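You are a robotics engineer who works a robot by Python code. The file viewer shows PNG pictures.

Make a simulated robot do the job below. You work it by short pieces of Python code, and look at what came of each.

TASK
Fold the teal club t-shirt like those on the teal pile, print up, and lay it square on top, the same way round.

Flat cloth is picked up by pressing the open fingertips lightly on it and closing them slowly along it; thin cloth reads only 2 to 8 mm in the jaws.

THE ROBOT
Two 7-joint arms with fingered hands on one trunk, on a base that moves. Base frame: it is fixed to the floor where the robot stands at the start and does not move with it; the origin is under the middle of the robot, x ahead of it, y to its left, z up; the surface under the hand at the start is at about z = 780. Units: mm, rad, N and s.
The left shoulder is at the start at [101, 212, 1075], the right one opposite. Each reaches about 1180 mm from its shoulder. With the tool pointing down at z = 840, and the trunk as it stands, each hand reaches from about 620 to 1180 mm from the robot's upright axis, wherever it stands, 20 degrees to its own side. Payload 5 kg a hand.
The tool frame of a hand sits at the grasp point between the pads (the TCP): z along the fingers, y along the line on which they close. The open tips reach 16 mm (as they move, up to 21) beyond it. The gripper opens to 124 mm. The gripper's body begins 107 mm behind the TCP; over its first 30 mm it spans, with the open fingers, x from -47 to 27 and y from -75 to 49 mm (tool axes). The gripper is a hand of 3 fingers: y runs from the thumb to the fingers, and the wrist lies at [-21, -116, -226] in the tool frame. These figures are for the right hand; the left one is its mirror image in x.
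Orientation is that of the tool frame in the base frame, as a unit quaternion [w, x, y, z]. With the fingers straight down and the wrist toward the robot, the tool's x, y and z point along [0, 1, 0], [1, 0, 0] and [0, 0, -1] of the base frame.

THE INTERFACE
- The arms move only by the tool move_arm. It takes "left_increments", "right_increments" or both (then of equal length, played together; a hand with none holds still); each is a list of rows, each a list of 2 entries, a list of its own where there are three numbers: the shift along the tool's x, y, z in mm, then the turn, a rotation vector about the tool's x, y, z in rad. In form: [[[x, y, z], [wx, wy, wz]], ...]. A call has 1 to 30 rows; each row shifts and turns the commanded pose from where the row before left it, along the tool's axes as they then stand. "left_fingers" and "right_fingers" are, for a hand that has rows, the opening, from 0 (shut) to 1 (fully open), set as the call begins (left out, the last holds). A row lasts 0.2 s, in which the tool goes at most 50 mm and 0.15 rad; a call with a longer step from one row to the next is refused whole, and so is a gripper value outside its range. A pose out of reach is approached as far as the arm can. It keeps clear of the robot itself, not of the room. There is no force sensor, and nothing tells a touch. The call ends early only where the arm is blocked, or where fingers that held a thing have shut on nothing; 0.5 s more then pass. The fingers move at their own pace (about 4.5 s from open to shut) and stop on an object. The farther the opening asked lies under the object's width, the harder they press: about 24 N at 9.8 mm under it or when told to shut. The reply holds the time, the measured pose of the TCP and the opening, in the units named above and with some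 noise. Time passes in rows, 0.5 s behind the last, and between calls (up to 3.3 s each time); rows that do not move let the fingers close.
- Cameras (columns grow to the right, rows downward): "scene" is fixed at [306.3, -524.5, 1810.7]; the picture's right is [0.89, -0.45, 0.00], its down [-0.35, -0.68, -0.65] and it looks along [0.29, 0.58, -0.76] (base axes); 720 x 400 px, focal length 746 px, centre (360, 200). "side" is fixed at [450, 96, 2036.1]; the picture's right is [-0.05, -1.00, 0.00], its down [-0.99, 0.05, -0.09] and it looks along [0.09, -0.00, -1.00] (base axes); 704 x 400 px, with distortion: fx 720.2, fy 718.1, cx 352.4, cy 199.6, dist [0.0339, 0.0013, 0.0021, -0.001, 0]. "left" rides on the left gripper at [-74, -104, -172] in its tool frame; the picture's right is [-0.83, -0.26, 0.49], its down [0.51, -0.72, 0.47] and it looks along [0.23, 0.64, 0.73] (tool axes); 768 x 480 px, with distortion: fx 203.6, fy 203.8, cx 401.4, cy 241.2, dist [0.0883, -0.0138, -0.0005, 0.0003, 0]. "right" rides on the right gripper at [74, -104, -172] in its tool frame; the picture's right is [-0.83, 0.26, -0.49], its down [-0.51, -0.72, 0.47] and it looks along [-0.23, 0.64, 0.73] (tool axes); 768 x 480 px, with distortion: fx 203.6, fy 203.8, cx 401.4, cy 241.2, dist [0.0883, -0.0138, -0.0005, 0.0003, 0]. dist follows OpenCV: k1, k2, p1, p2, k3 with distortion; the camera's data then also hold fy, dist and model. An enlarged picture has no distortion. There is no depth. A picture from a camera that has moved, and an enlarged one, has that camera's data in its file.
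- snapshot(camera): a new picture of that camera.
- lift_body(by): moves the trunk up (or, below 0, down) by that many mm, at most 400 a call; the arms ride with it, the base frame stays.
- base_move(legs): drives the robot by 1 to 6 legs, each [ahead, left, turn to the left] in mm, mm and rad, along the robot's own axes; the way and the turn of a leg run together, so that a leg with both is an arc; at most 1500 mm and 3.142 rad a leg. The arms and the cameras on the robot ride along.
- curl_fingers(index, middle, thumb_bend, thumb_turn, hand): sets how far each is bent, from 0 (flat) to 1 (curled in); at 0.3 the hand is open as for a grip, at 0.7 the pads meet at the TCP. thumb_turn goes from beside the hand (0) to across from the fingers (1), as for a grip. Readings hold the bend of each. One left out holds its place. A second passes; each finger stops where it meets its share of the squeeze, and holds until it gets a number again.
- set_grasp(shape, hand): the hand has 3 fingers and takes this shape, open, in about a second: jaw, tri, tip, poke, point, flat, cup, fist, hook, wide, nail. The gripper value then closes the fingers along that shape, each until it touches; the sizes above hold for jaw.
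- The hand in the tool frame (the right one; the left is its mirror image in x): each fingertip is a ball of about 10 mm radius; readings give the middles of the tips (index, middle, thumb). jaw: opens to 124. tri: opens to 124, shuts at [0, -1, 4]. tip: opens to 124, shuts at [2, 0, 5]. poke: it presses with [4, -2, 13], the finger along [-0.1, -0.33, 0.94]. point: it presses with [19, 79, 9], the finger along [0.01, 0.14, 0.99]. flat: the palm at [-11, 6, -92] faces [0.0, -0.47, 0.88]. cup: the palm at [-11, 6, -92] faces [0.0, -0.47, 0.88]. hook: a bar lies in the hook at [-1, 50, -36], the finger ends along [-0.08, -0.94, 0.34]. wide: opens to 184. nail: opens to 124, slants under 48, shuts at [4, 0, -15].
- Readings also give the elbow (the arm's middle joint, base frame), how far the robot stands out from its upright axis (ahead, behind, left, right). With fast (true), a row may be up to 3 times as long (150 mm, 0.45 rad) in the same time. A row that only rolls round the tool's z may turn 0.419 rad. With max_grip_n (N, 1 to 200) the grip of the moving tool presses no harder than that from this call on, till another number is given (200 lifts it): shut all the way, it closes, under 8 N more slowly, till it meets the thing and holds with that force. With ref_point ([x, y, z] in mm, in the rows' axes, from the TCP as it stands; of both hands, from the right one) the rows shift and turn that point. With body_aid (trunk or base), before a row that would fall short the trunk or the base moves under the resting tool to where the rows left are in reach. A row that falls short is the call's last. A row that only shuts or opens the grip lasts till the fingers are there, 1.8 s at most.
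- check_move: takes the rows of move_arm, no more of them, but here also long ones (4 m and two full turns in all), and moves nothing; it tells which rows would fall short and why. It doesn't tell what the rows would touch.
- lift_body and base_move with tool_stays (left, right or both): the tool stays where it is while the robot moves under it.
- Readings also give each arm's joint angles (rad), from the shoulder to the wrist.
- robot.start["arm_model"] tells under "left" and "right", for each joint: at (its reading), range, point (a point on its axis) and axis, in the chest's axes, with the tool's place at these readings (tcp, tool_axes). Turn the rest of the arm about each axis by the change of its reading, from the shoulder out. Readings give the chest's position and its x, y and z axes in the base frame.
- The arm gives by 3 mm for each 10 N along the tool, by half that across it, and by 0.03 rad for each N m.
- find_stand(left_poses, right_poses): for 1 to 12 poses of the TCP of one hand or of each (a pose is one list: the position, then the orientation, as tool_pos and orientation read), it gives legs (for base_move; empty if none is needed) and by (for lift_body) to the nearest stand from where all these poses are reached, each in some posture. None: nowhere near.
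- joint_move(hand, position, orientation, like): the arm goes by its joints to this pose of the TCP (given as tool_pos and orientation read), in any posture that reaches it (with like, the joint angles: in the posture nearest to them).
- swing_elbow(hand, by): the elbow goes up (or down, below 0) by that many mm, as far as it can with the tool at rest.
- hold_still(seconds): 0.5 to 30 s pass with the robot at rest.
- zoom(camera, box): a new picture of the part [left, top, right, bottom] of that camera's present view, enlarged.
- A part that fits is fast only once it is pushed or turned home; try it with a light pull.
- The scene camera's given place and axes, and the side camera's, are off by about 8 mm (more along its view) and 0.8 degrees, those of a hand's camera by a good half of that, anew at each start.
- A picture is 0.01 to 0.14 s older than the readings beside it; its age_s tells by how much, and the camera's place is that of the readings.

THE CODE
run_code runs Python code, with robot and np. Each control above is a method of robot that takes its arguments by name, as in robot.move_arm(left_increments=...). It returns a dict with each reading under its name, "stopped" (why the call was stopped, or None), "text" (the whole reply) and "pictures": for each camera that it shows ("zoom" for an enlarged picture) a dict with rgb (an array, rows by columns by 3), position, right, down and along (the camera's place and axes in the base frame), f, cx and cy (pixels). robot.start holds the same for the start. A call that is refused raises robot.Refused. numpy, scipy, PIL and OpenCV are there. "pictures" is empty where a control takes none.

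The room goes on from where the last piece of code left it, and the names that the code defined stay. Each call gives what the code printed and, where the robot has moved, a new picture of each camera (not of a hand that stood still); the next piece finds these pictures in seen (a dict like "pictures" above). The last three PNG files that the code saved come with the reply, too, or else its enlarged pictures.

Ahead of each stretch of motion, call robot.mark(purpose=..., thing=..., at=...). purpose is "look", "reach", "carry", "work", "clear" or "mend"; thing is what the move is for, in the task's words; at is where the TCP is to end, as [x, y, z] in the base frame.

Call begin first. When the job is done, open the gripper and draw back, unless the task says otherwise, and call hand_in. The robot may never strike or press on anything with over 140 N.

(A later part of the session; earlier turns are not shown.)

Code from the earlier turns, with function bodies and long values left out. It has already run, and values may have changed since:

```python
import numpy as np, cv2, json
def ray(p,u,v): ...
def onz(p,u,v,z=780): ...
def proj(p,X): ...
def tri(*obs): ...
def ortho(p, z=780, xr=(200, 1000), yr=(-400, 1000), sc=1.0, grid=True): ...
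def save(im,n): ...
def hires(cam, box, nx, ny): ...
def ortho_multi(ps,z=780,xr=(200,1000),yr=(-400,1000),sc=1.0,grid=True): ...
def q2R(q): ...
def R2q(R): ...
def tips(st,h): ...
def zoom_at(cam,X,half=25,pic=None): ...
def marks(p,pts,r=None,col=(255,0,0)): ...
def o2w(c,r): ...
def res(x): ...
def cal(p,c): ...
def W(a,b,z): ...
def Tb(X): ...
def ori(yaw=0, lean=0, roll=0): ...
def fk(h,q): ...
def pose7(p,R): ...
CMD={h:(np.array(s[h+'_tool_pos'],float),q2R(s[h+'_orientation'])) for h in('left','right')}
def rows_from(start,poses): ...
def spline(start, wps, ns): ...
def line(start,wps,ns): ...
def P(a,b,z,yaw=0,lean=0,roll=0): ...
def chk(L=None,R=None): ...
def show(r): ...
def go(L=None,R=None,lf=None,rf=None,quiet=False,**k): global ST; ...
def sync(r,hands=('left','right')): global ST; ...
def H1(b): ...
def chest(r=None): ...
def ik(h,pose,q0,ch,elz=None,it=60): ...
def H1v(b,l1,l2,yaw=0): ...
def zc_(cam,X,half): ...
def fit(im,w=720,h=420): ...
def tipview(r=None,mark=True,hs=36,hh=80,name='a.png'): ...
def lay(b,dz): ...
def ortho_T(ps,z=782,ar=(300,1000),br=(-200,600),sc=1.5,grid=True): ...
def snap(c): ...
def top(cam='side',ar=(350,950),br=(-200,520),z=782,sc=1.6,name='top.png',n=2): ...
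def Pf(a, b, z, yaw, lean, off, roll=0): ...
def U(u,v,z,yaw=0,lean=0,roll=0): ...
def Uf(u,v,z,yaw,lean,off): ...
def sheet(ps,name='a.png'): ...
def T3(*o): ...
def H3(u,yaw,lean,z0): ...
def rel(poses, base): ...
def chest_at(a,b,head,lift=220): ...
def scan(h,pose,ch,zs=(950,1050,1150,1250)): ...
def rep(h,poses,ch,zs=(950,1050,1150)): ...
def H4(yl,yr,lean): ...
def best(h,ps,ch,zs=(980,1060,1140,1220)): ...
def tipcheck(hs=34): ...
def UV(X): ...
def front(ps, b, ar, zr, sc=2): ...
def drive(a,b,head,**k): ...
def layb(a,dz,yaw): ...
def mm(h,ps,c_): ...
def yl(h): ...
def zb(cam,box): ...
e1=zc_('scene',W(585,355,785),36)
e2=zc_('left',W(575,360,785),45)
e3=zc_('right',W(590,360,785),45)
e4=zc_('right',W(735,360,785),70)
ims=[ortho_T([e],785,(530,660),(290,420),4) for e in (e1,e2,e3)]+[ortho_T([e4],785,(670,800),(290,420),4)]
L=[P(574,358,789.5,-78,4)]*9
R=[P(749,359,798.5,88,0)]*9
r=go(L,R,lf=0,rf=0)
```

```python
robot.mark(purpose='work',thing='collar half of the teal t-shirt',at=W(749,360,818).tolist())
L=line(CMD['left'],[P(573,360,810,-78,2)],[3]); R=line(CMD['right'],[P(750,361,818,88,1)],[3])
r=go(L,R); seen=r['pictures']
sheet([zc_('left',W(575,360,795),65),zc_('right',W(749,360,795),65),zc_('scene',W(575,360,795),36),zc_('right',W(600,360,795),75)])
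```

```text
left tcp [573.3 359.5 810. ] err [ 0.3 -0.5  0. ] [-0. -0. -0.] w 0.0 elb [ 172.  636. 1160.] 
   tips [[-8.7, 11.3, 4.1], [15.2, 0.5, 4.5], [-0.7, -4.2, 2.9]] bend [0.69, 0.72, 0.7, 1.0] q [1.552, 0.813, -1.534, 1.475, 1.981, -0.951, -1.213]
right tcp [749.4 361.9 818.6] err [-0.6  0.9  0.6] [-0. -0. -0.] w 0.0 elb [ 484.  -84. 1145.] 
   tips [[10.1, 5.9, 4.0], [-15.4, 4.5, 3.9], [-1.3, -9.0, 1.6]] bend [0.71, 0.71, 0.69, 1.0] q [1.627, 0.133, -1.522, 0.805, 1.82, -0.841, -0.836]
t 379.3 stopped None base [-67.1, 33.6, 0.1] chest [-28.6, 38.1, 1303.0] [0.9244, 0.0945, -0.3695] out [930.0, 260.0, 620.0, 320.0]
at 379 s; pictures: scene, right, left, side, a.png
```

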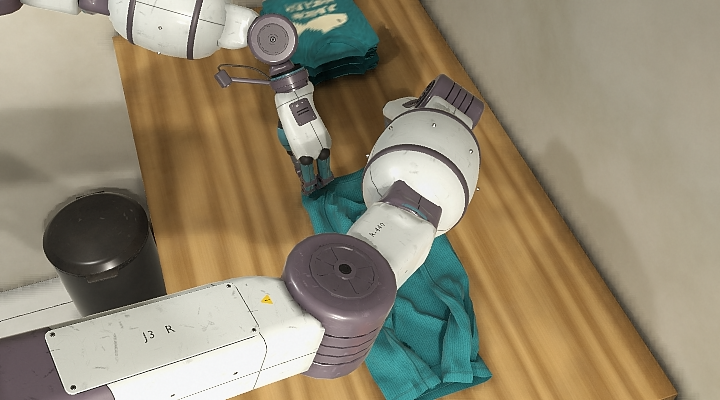

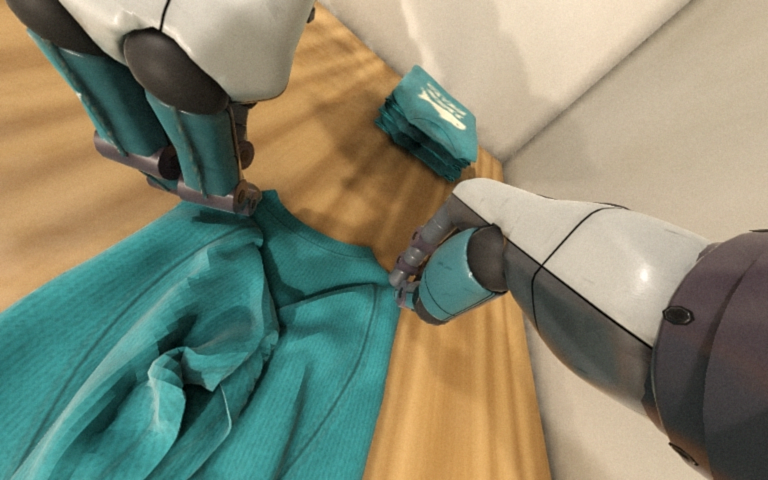

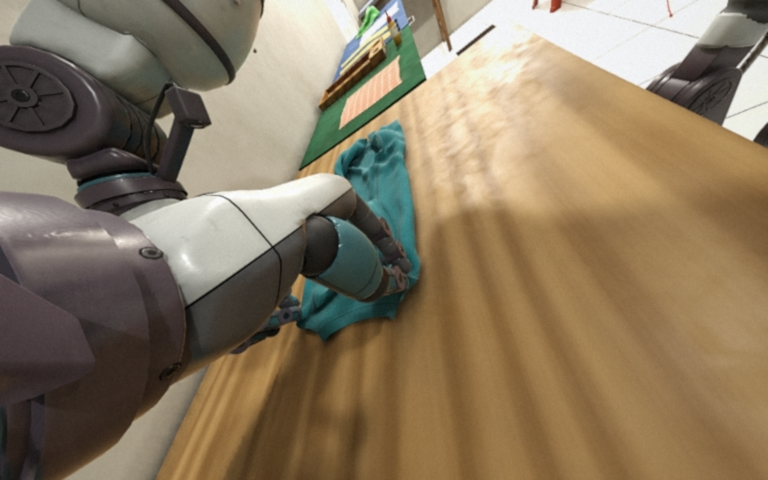

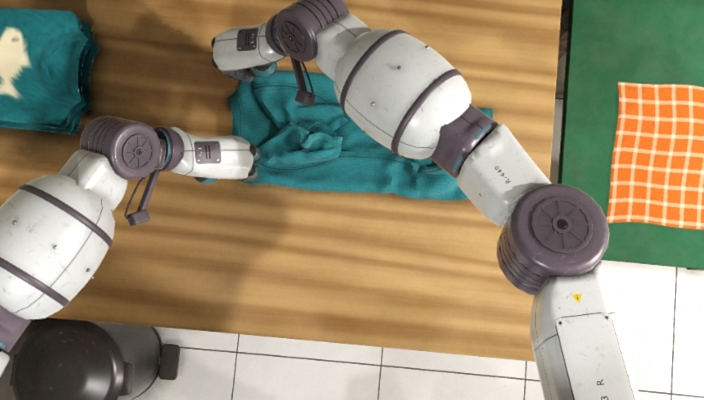

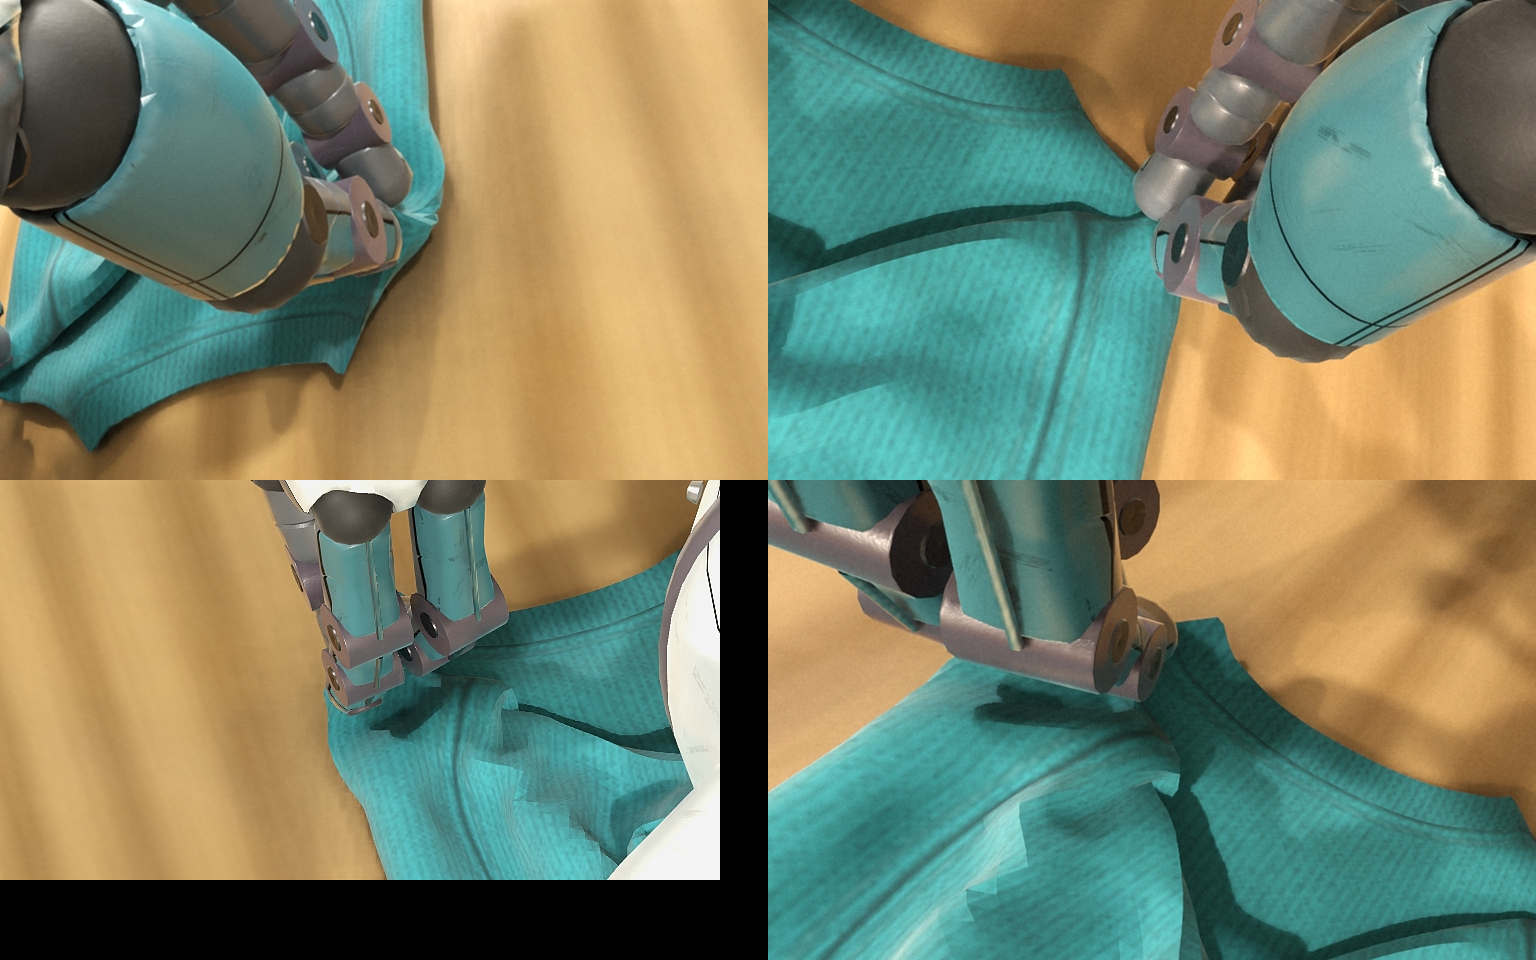

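```python
e4=zc_('right',W(735,360,785),70); e5=zc_('side',W(735,360,785),45)
ims=[ortho_T([e],785,(670,800),(290,420),4) for e in (e4,e5)]
save(np.hstack(ims),'b.png')
```

```text
at 379 s; pictures: b.png
```

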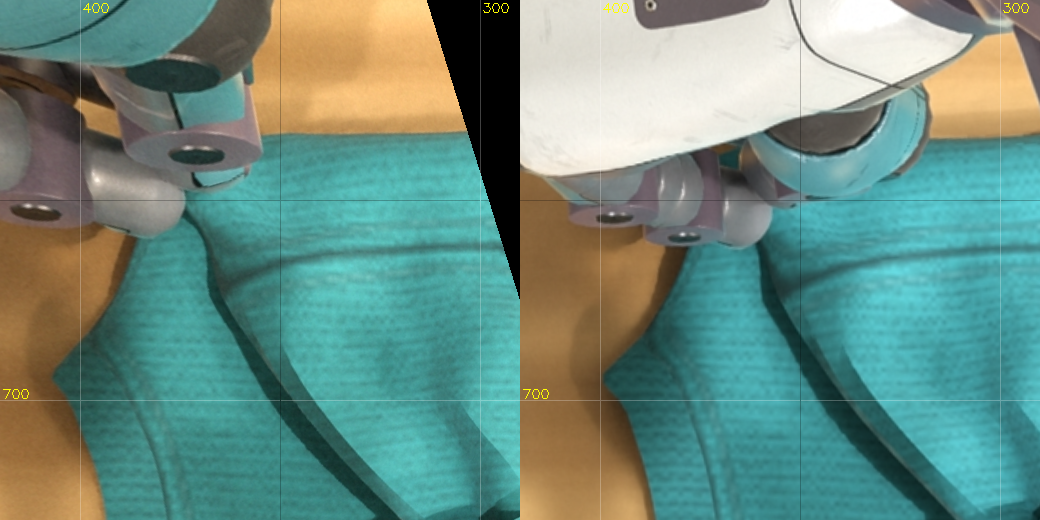

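```python
robot.mark(purpose='mend',thing='far shoulder corner of the teal t-shirt',at=W(750,349,798.5).tolist())
R=spline(CMD['right'],[P(750,350,818,89,1),P(750,349,798,89,0.5)],[6,4])
r=go(None,R,rf=0.28); seen.update(r['pictures'])
sheet([zc_('right',W(749,355,790),65),zc_('side',W(749,355,790),45)])
```

```text
left tcp [572.3 359.  810.2] err [-0.7 -1.   0.2] [-0. -0. -0.] w 0.0 elb [ 172.  636. 1159.] 
   tips [[-8.7, 11.3, 4.1], [15.2, 0.5, 4.5], [-0.7, -4.2, 2.9]] bend [0.69, 0.72, 0.7, 1.0] q [1.55, 0.813, -1.534, 1.473, 1.981, -0.951, -1.213]
right tcp [749.1 348.9 802.2] err [-0.9 -0.1  4.2] [ 0.  0. -0.] w 33.8 elb [ 480.  -85. 1135.] 
   tips [[8.1, 27.5, 4.9], [-16.1, 26.2, 4.7], [-0.4, -28.1, 4.2]] bend [0.58, 0.59, 0.59, 1.0] q [1.602, 0.134, -1.506, 0.782, 1.815, -0.857, -0.881]
t 381.8 stopped None base [-67.2, 33.6, 0.1] chest [-30.1, 37.7, 1303.5] [0.925, 0.0946, -0.368] out [930.0, 260.0, 620.0, 320.0]
at 382 s; pictures: scene, right, side, a.png
```

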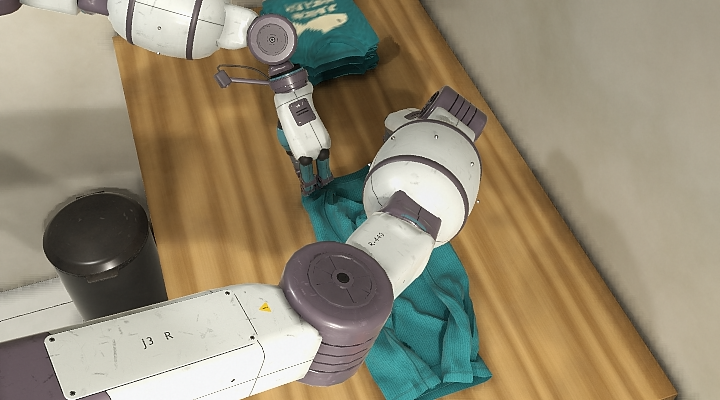

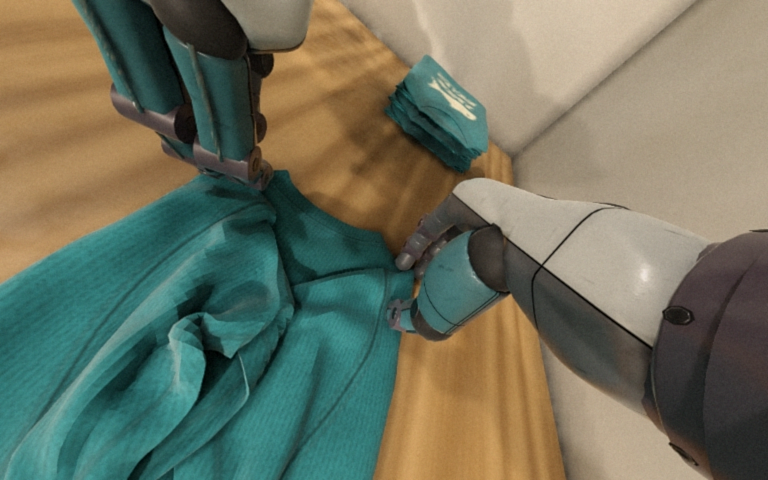

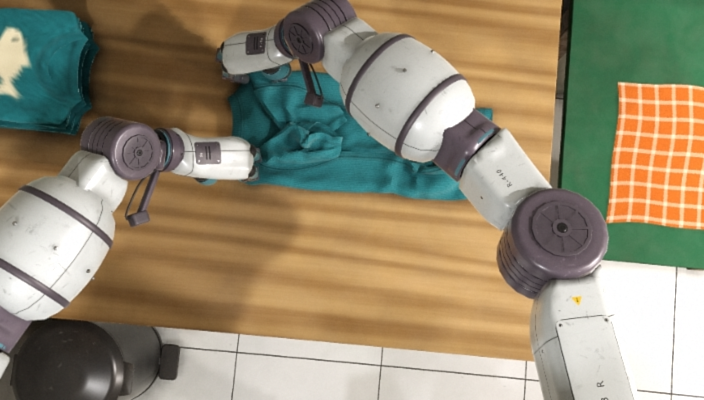

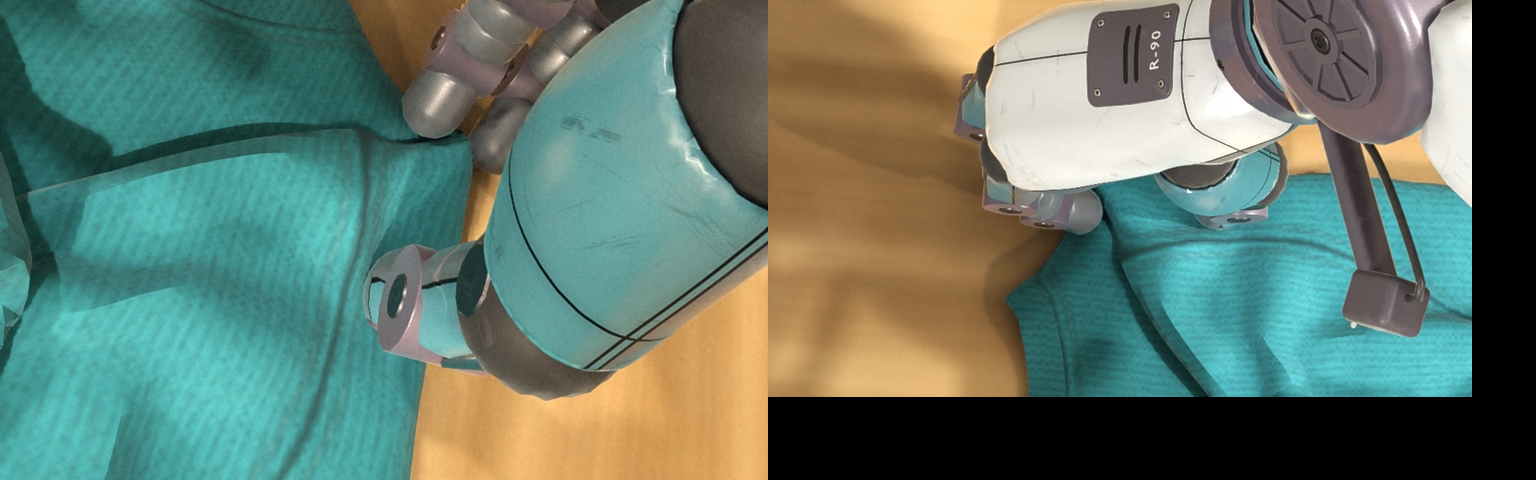

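```python
r=go(None,[P(750,349,799,89,0.5)]*10,rf=0); seen.update(r['pictures'])
sheet([zc_('right',W(749,355,790),65),zc_('side',W(749,355,790),45)])
```

```text
left tcp [572.8 359.2 810.2] err [-0.2 -0.8  0.2] [-0. -0. -0.] w 0.0 elb [ 172.  636. 1159.] 
   tips [[-8.7, 11.3, 4.1], [15.2, 0.5, 4.5], [-0.7, -4.2, 2.9]] bend [0.69, 0.72, 0.7, 1.0] q [1.552, 0.813, -1.534, 1.473, 1.981, -0.951, -1.213]
right tcp [749.4 349.  802. ] err [-0.6 -0.   3. ] [ 0.  0. -0.] w 0.0 elb [ 480.  -87. 1136.] 
   tips [[6.9, 0.2, 3.7], [-15.0, -1.1, 2.4], [-0.9, -18.8, 2.7]] bend [0.71, 0.73, 0.64, 1.0] q [1.604, 0.136, -1.508, 0.785, 1.812, -0.857, -0.876]
t 384.4 stopped None base [-67.2, 33.6, 0.1] chest [-29.4, 37.8, 1303.3] [0.9247, 0.0945, -0.3688] out [930.0, 260.0, 620.0, 320.0]
at 384 s; pictures: scene, right, side, a.png
```

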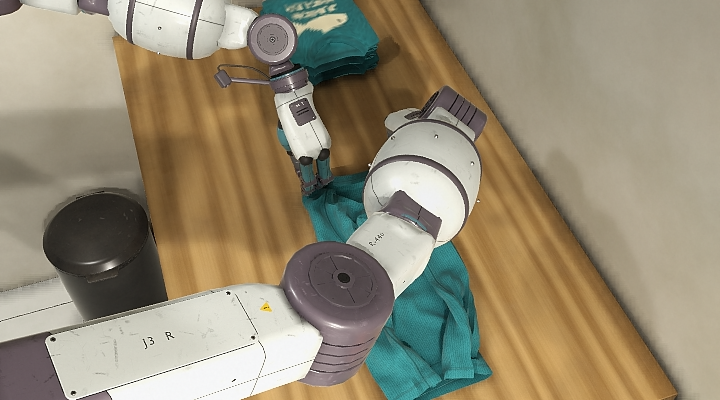

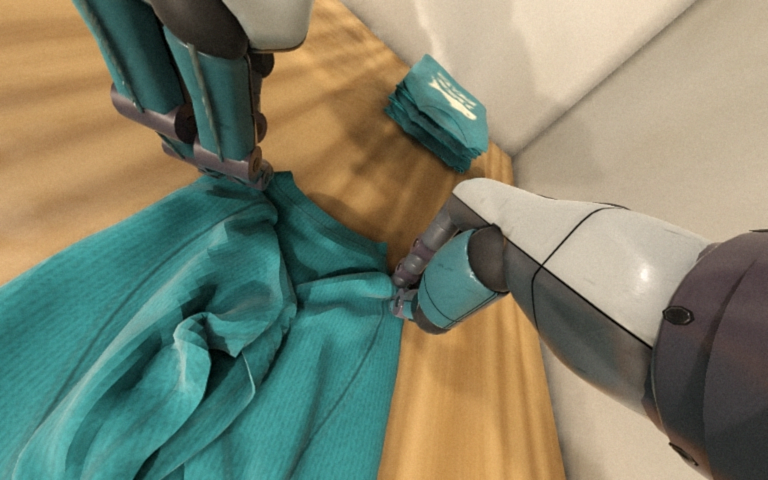

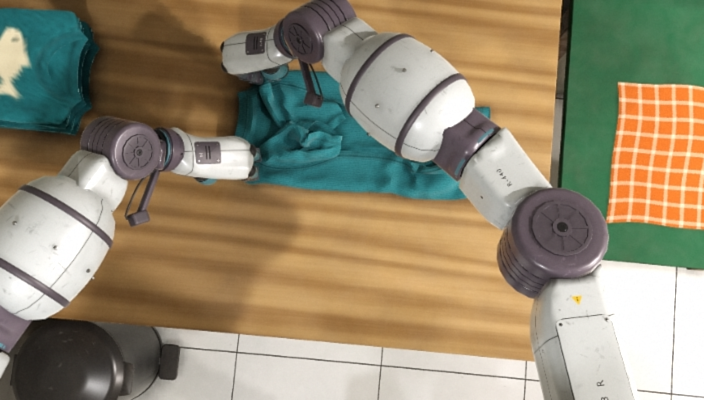

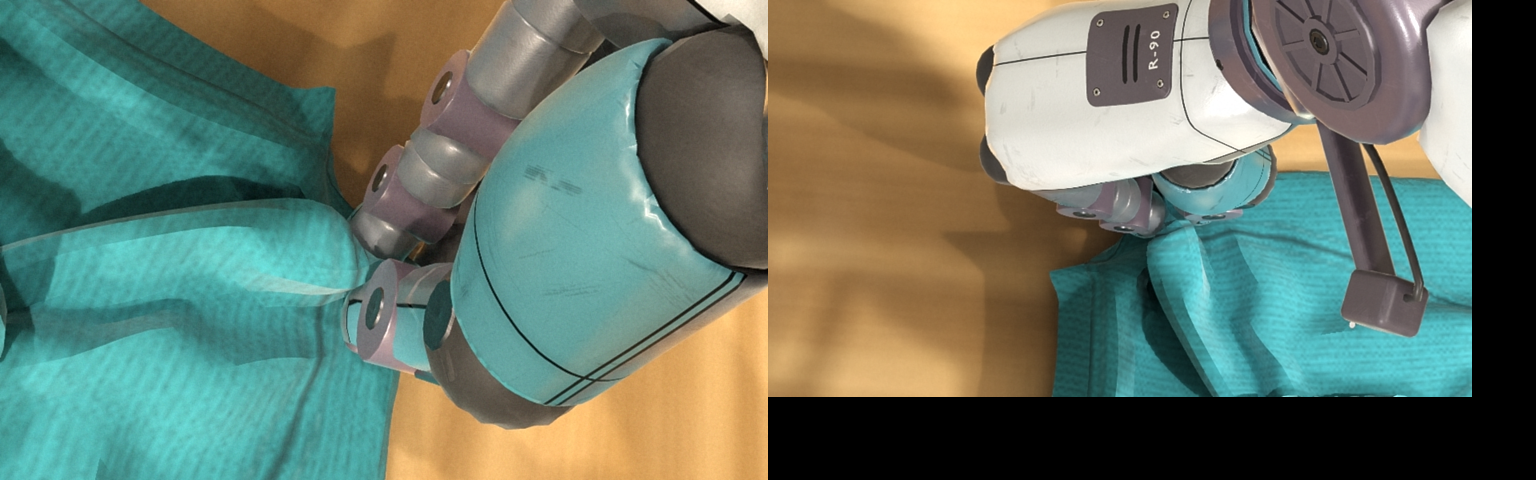

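```python
robot.mark(purpose='work',thing='collar half of the teal t-shirt',at=W(752,335,868).tolist())
L=spline(CMD['left'],[P(572,360,822,-78,1),P(571,342,860,-78,-3)],[3,4])
R=spline(CMD['right'],[P(751,353,830,89,1),P(753,337,868,89,4)],[3,4])
r=go(L,R); seen=r['pictures']
sheet([zc_('left',W(600,340,830),100),zc_('right',W(720,335,830),110),zc_('scene',W(620,330,820),55),zc_('side',W(660,300,820),85)])
```

```text
left tcp [571.3 342.3 859.4] err [ 0.3  0.3 -0.6] [-0.  0. -0.] w 0.0 elb [ 184.  640. 1194.] 
   tips [[-8.7, 11.3, 4.1], [15.2, 0.5, 4.5], [-0.7, -4.2, 2.9]] bend [0.69, 0.72, 0.7, 1.0] q [1.665, 0.817, -1.583, 1.58, 1.88, -0.983, -1.023]
right tcp [752.7 337.1 867.8] err [-0.3  0.1 -0.2] [ 0.01  0.   -0.  ] w 0.0 elb [ 496. -132. 1161.] 
   tips [[6.9, 1.2, 3.7], [-14.8, -1.7, 3.6], [-0.6, -18.2, 3.6]] bend [0.71, 0.73, 0.65, 1.0] q [1.66, 0.236, -1.487, 0.949, 1.831, -0.862, -0.808]
t 386.5 stopped None base [-67.2, 33.6, 0.1] chest [-28.0, 38.5, 1302.0] [0.9233, 0.0943, -0.3722] out [930.0, 260.0, 620.0, 370.0]
at 387 s; pictures: scene, right, left, side, a.png
```

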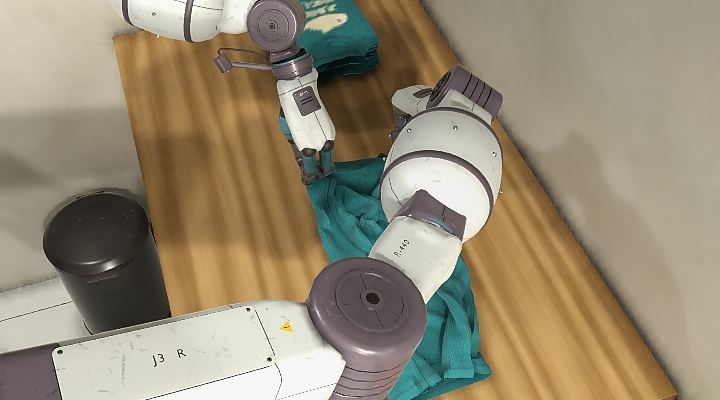

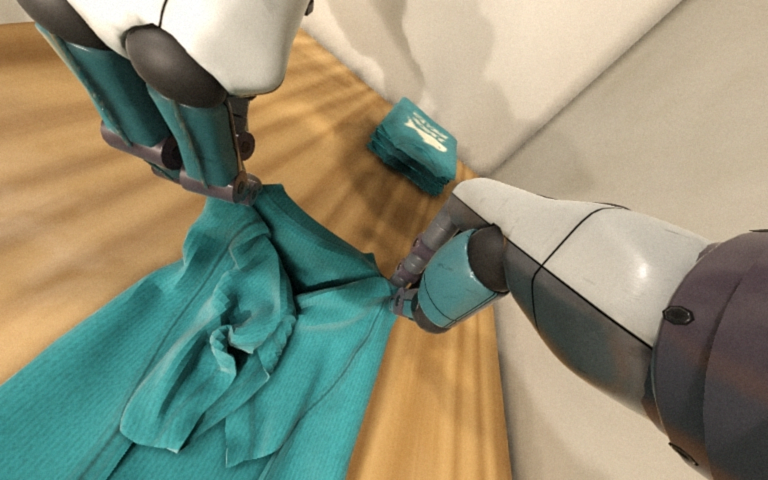

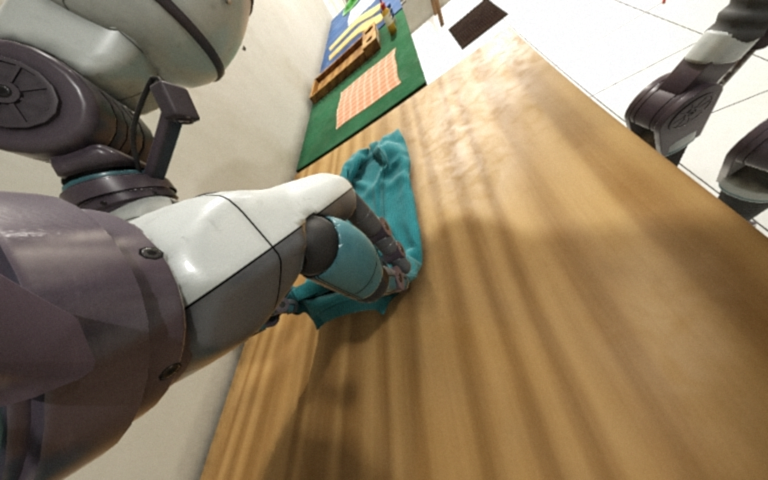

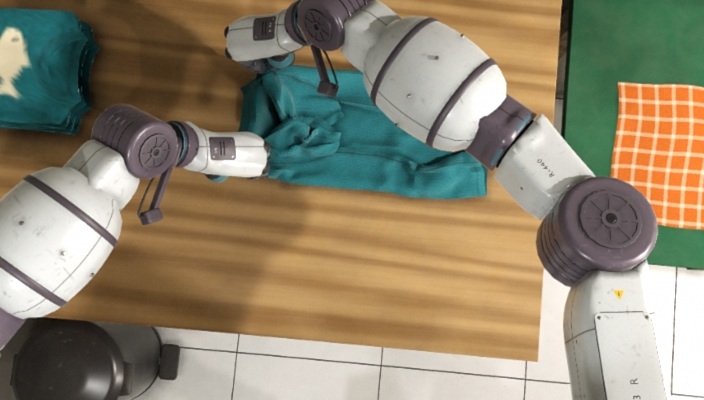

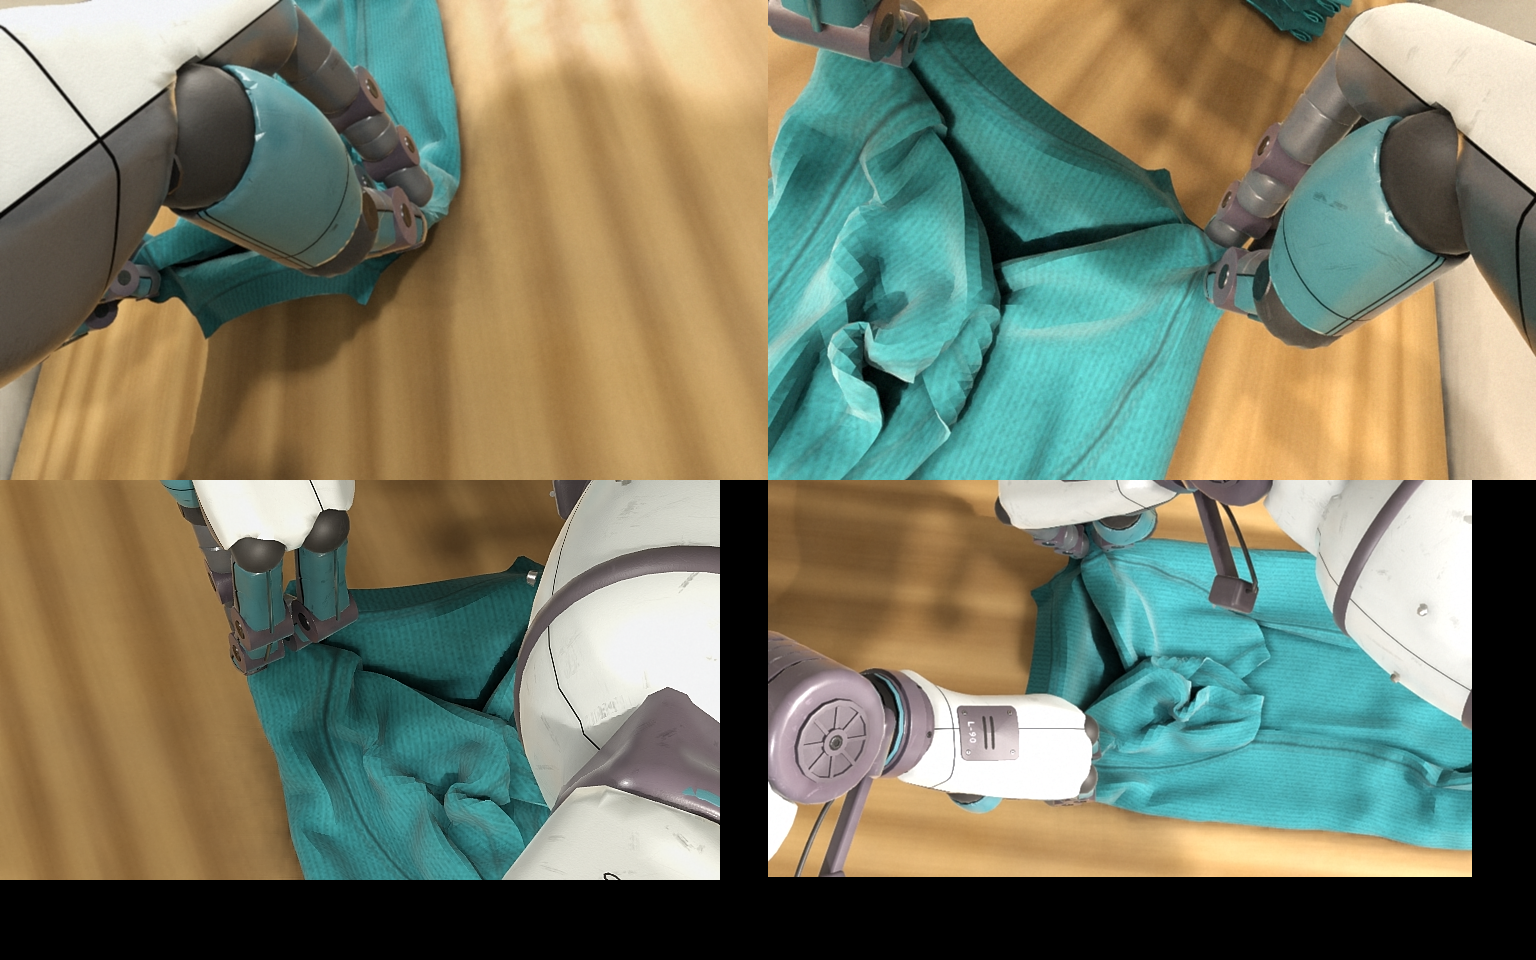

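```python
robot.mark(purpose='work',thing='collar half of the teal t-shirt',at=W(755,135,943).tolist())
L=spline(CMD['left'],[P(570,260,912,-78,-9),P(570,125,936,-78,-18)],[5,6])
R=spline(CMD['right'],[P(754,264,920,89,10),P(755,135,944,89,18)],[5,6])
c=chk(L,R)
if 'every row is in reach' in c['text']:
    r=go(L,R); seen=r['pictures']
    sheet([zc_('left',W(620,170,850),120),zc_('right',W(680,160,850),125),zc_('scene',W(640,180,850),70),zc_('side',W(660,150,820),95)])
```

```text
every row is in reach
left fingertips at the last pose, as now bent (base frame): [[574.0, 32.0, 927.0], [597.0, 44.0, 932.0], [582.0, 47.0, 934.0]]
right fingertips at the last pose, as now bent (base frame): [[760.0, 30.0, 940.0], [781.0, 23.0, 941.0], [765.0, 10.0, 936.0]]
left tcp [570.2 124.6 935.5] err [ 0.2 -0.4 -0.5] [-0.  0.  0.] w 0.0 elb [ 322.  521. 1257.] 
   tips [[-8.7, 11.3, 4.1], [15.2, 0.5, 4.5], [-0.7, -4.2, 2.9]] bend [0.69, 0.72, 0.7, 1.0] q [1.873, 0.447, -1.703, 1.698, 1.602, -1.103, -0.386]
right tcp [755.4 135.8 943.9] err [ 0.4  0.8 -0.1] [ 0.  0. -0.] w 0.0 elb [ 455. -351. 1152.] 
   tips [[6.9, 1.2, 3.7], [-15.1, -1.4, 2.3], [-0.6, -18.2, 3.6]] bend [0.7, 0.73, 0.65, 1.0] q [1.545, 0.695, -1.272, 1.333, 2.039, -0.871, -1.021]
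t 390.1 stopped None base [-67.2, 33.6, 0.1] chest [-28.6, 38.0, 1303.4] [0.9244, 0.0945, -0.3695] out [870.0, 260.0, 470.0, 580.0]
at 390 s; pictures: scene, right, left, side, a.png
```

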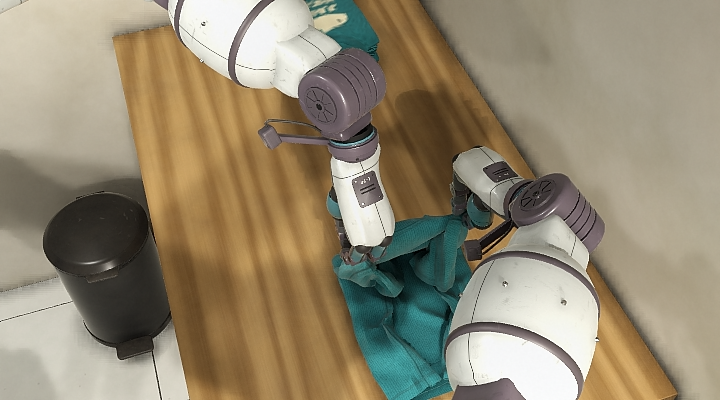

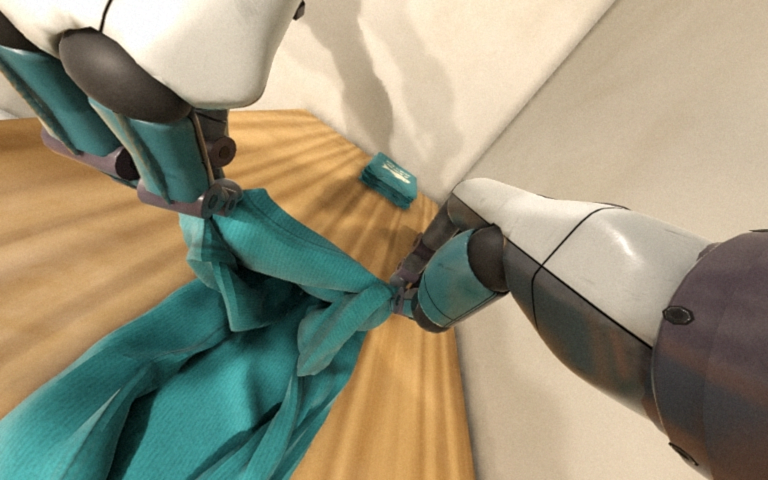

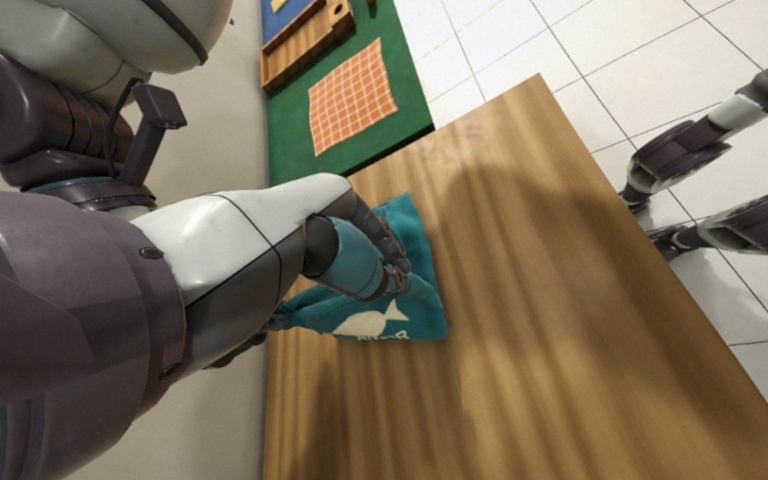

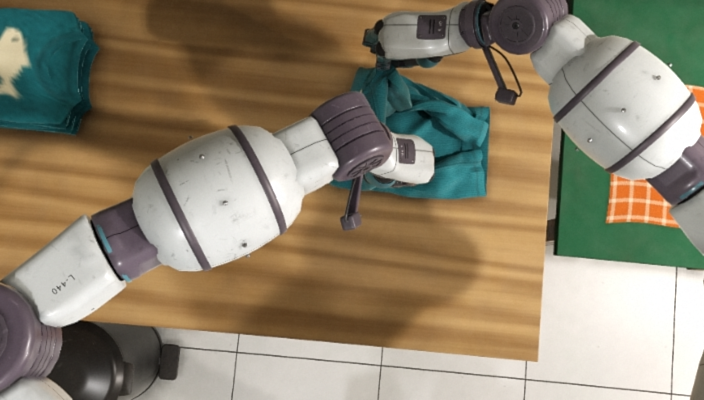

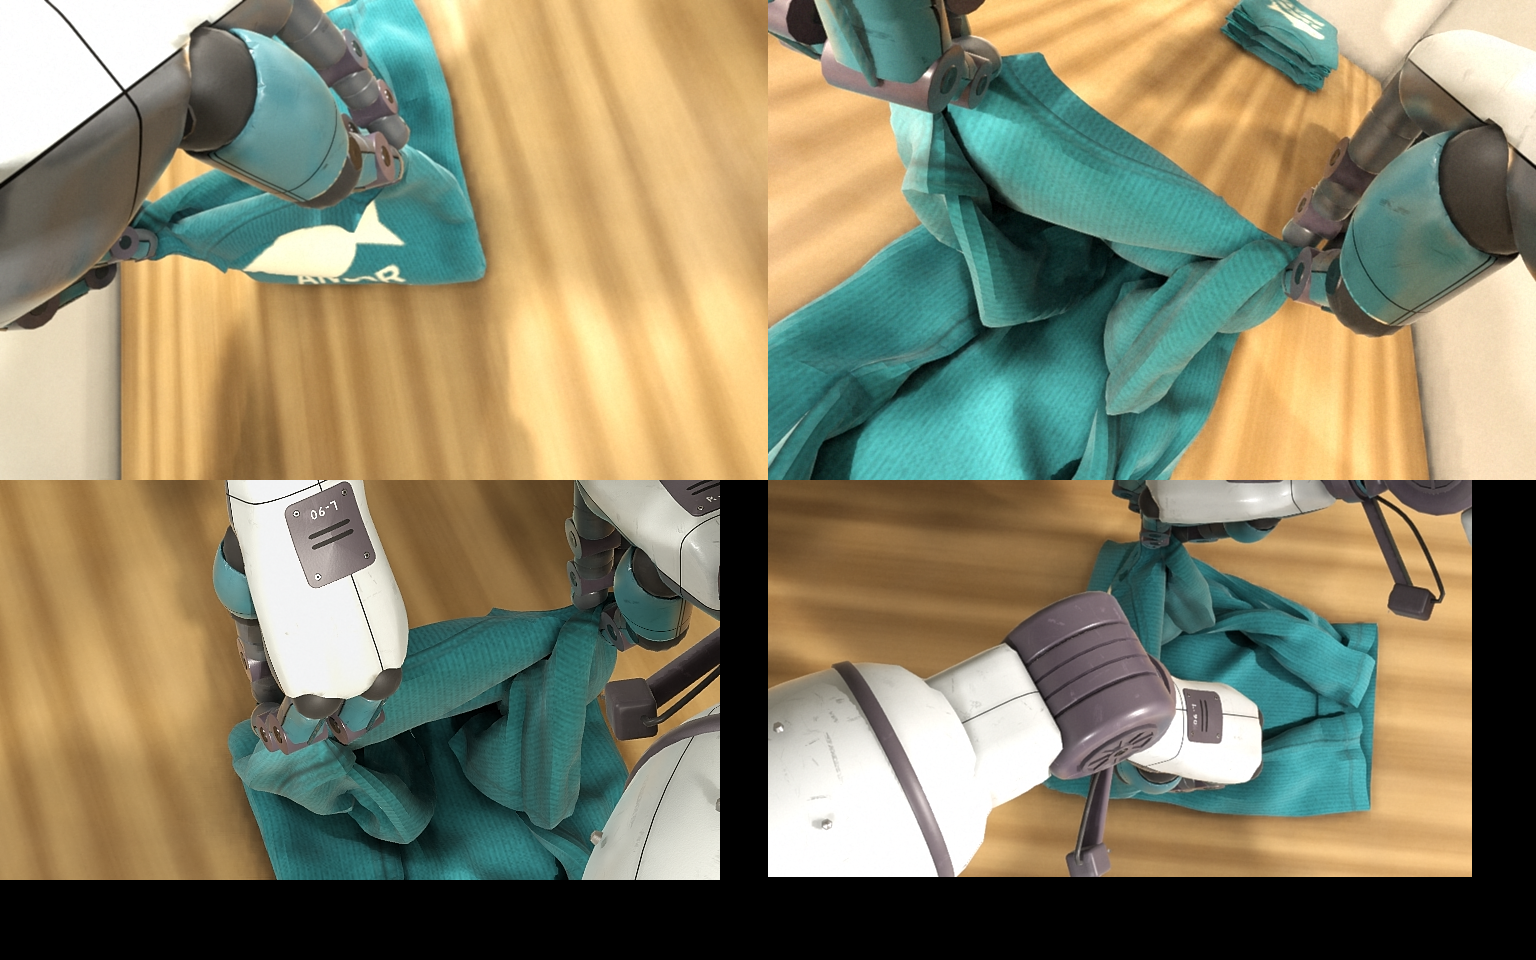

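```python
robot.mark(purpose='work',thing='collar half of the teal t-shirt',at=W(756,-36,850).tolist())
L=spline(CMD['left'],[P(570,30,905,-80,-26),P(570,-46,846,-82,-34)],[5,6])
R=spline(CMD['right'],[P(756,42,912,89,26),P(756,-32,853,89,34)],[5,6])
c=chk(L,R)
if 'every row is in reach' in c['text']:
    r=go(L,R); seen=r['pictures']
    sheet([zc_('left',W(620,20,820),120),zc_('right',W(680,20,820),125),zc_('scene',W(650,60,820),75),zc_('side',W(660,50,820),95)])
    top(ar=(480,860),br=(-180,300),z=795,sc=2.2,name='t.png')
```

```text
every row is in reach
left fingertips at the last pose, as now bent (base frame): [[549.0, -134.0, 835.0], [573.0, -125.0, 842.0], [558.0, -122.0, 845.0]]
right fingertips at the last pose, as now bent (base frame): [[738.0, -135.0, 851.0], [759.0, -142.0, 851.0], [743.0, -153.0, 841.0]]
left tcp [571.1 -46.5 845.7] err [ 1.1 -0.5 -0.3] [ 0.   -0.   -0.01] w 0.0 elb [ 402.  307. 1217.] 
   tips [[-8.7, 11.3, 4.1], [15.2, 0.5, 4.5], [0.1, -3.7, 3.1]] bend [0.69, 0.72, 0.7, 1.0] q [1.806, -0.037, -1.82, 1.361, 1.485, -1.253, -0.244]
right tcp [756.9 -31.3 852.9] err [ 0.9  0.7 -0.1] [-0. -0. -0.] w 0.0 elb [ 377. -424. 1075.] 
   tips [[6.9, 1.2, 3.7], [-15.1, -1.4, 2.3], [-0.6, -18.2, 3.6]] bend [0.7, 0.73, 0.65, 1.0] q [1.208, 0.826, -0.99, 1.162, 2.431, -1.04, -1.611]
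t 392.8 stopped None base [-67.1, 33.6, 0.1] chest [-28.1, 38.0, 1302.3] [0.9237, 0.0946, -0.3713] out [820.0, 260.0, 280.0, 630.0]
at 394 s; pictures: scene, right, left, side, a.png, t.png
```

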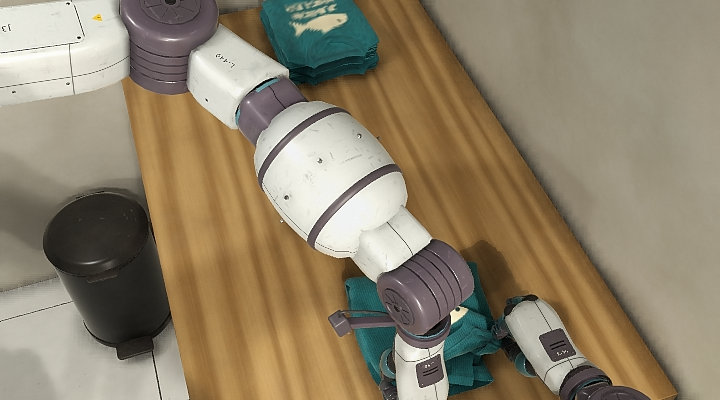

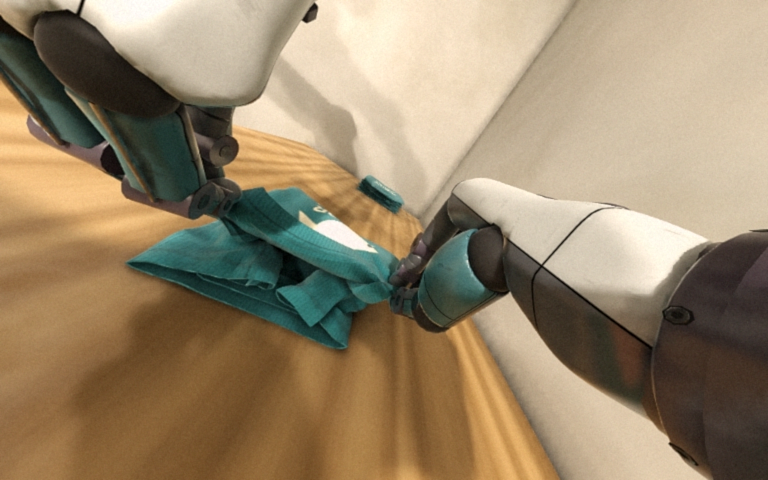

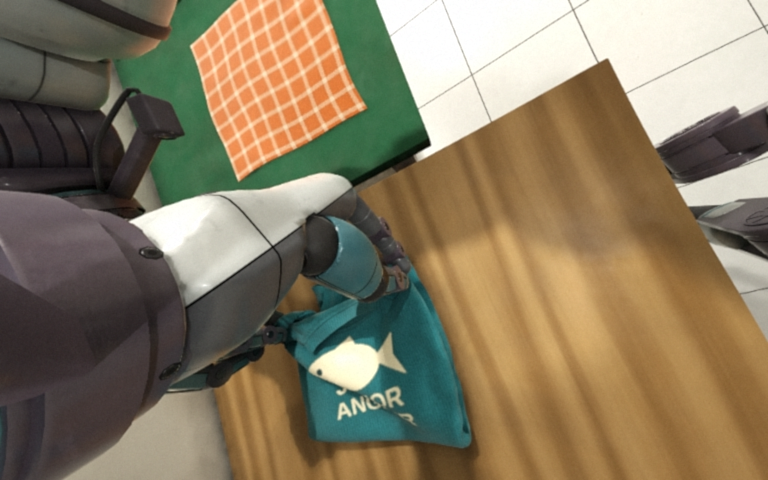

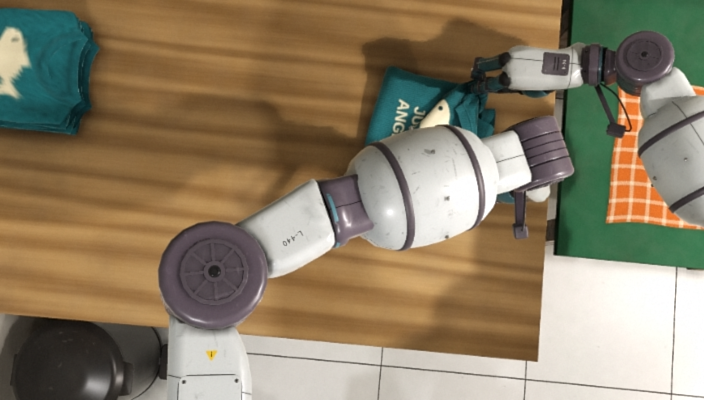

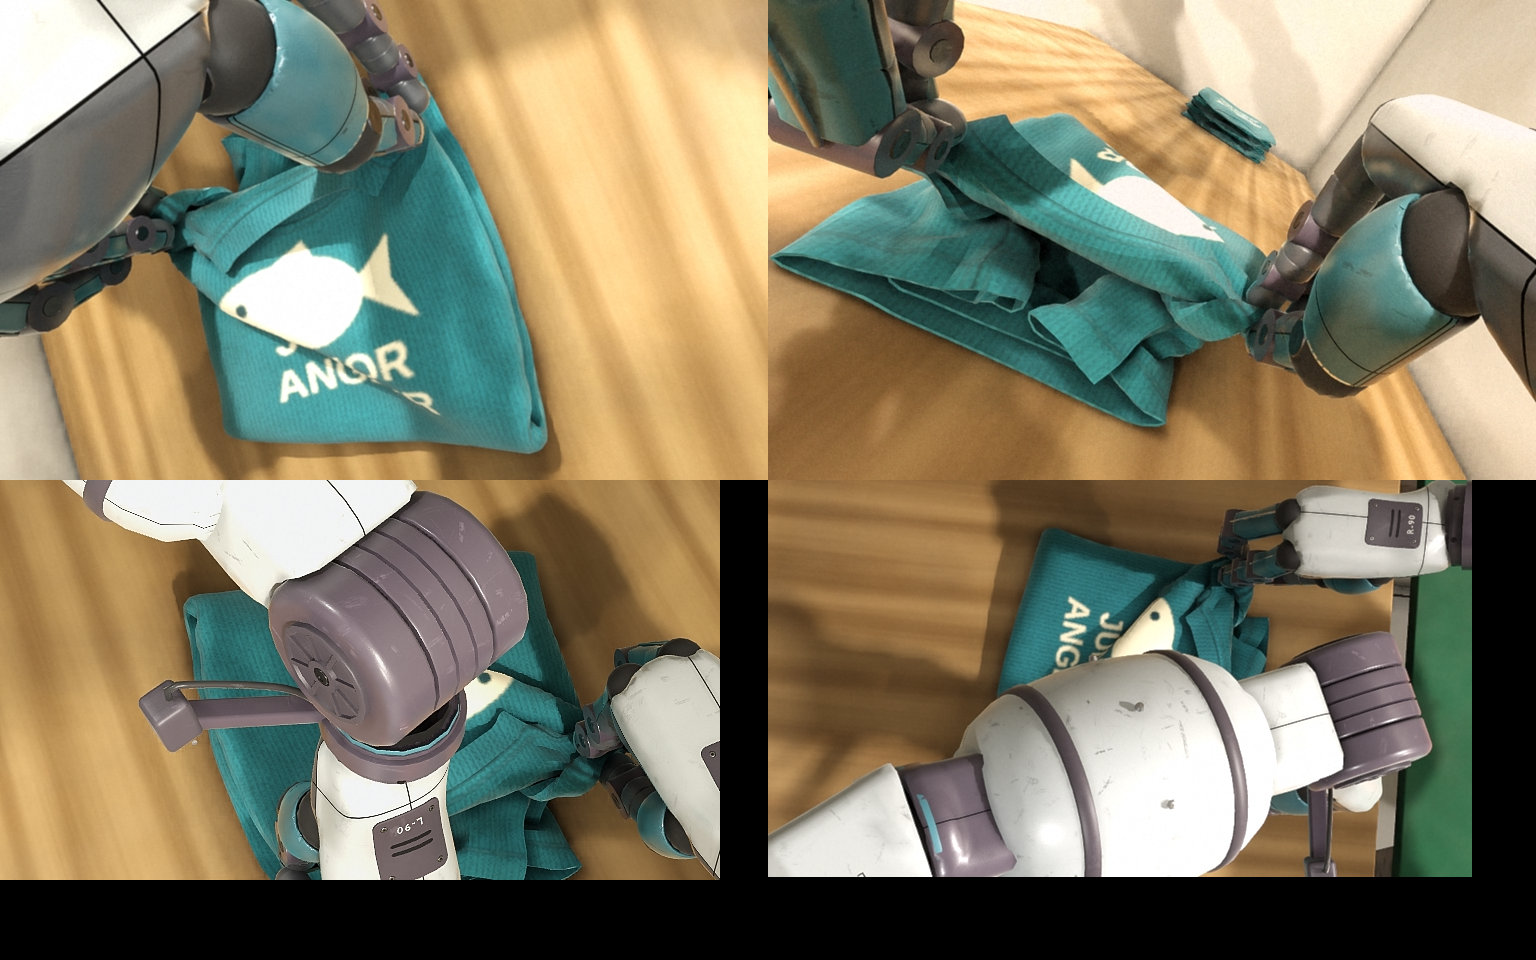

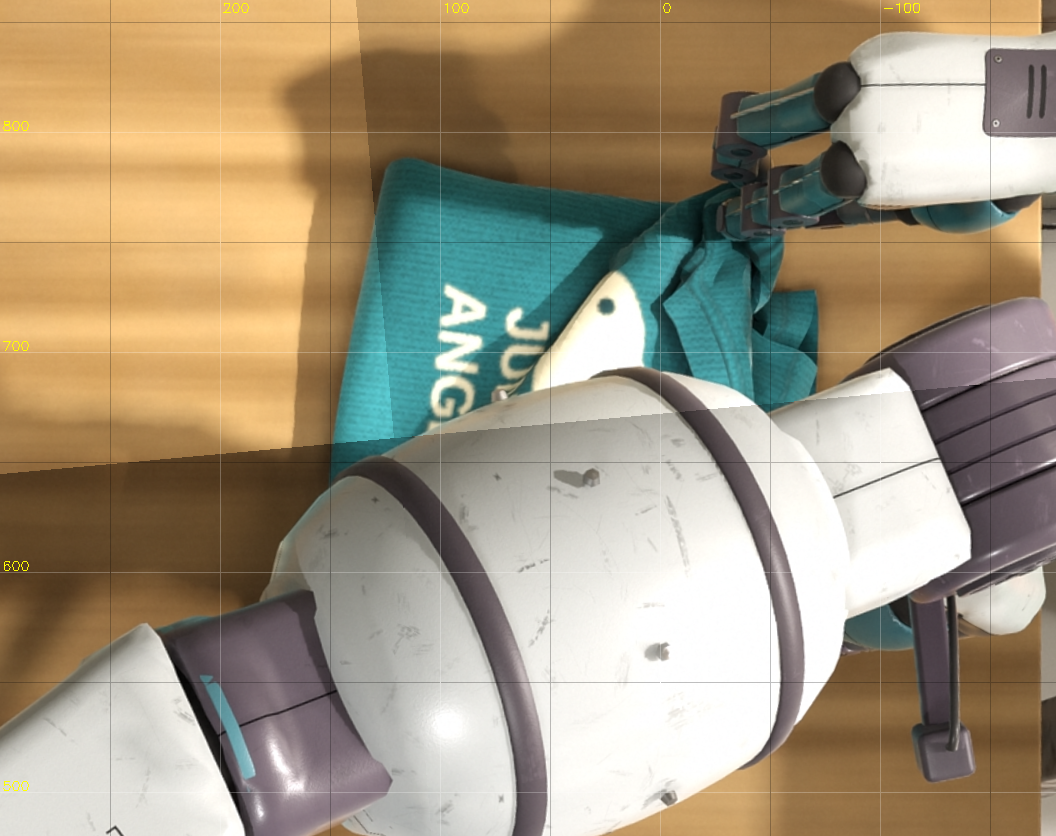

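```python
pl=[snap('left')]+[cal(q,'left') for q in hires('left',[270,240,500,470],2,2)]
ps=[snap('scene')]+[cal(q,'scene') for q in hires('scene',[330,250,520,400],2,2)]
save(np.hstack([ortho_T(pl,805,(520,820),(-120,220),2.2),ortho_T(ps,805,(520,820),(-120,220),2.2)]),'b.png')
e1=zc_('left',W(570,-46,840),50); e2=zc_('left',W(745,-36,845),35); e3=zc_('right',W(745,-36,845),55); e4=zc_('right',W(580,-40,835),65)
sheet([e1,e2,e3,e4])
```

```text
at 394 s; pictures: b.png, a.png
```

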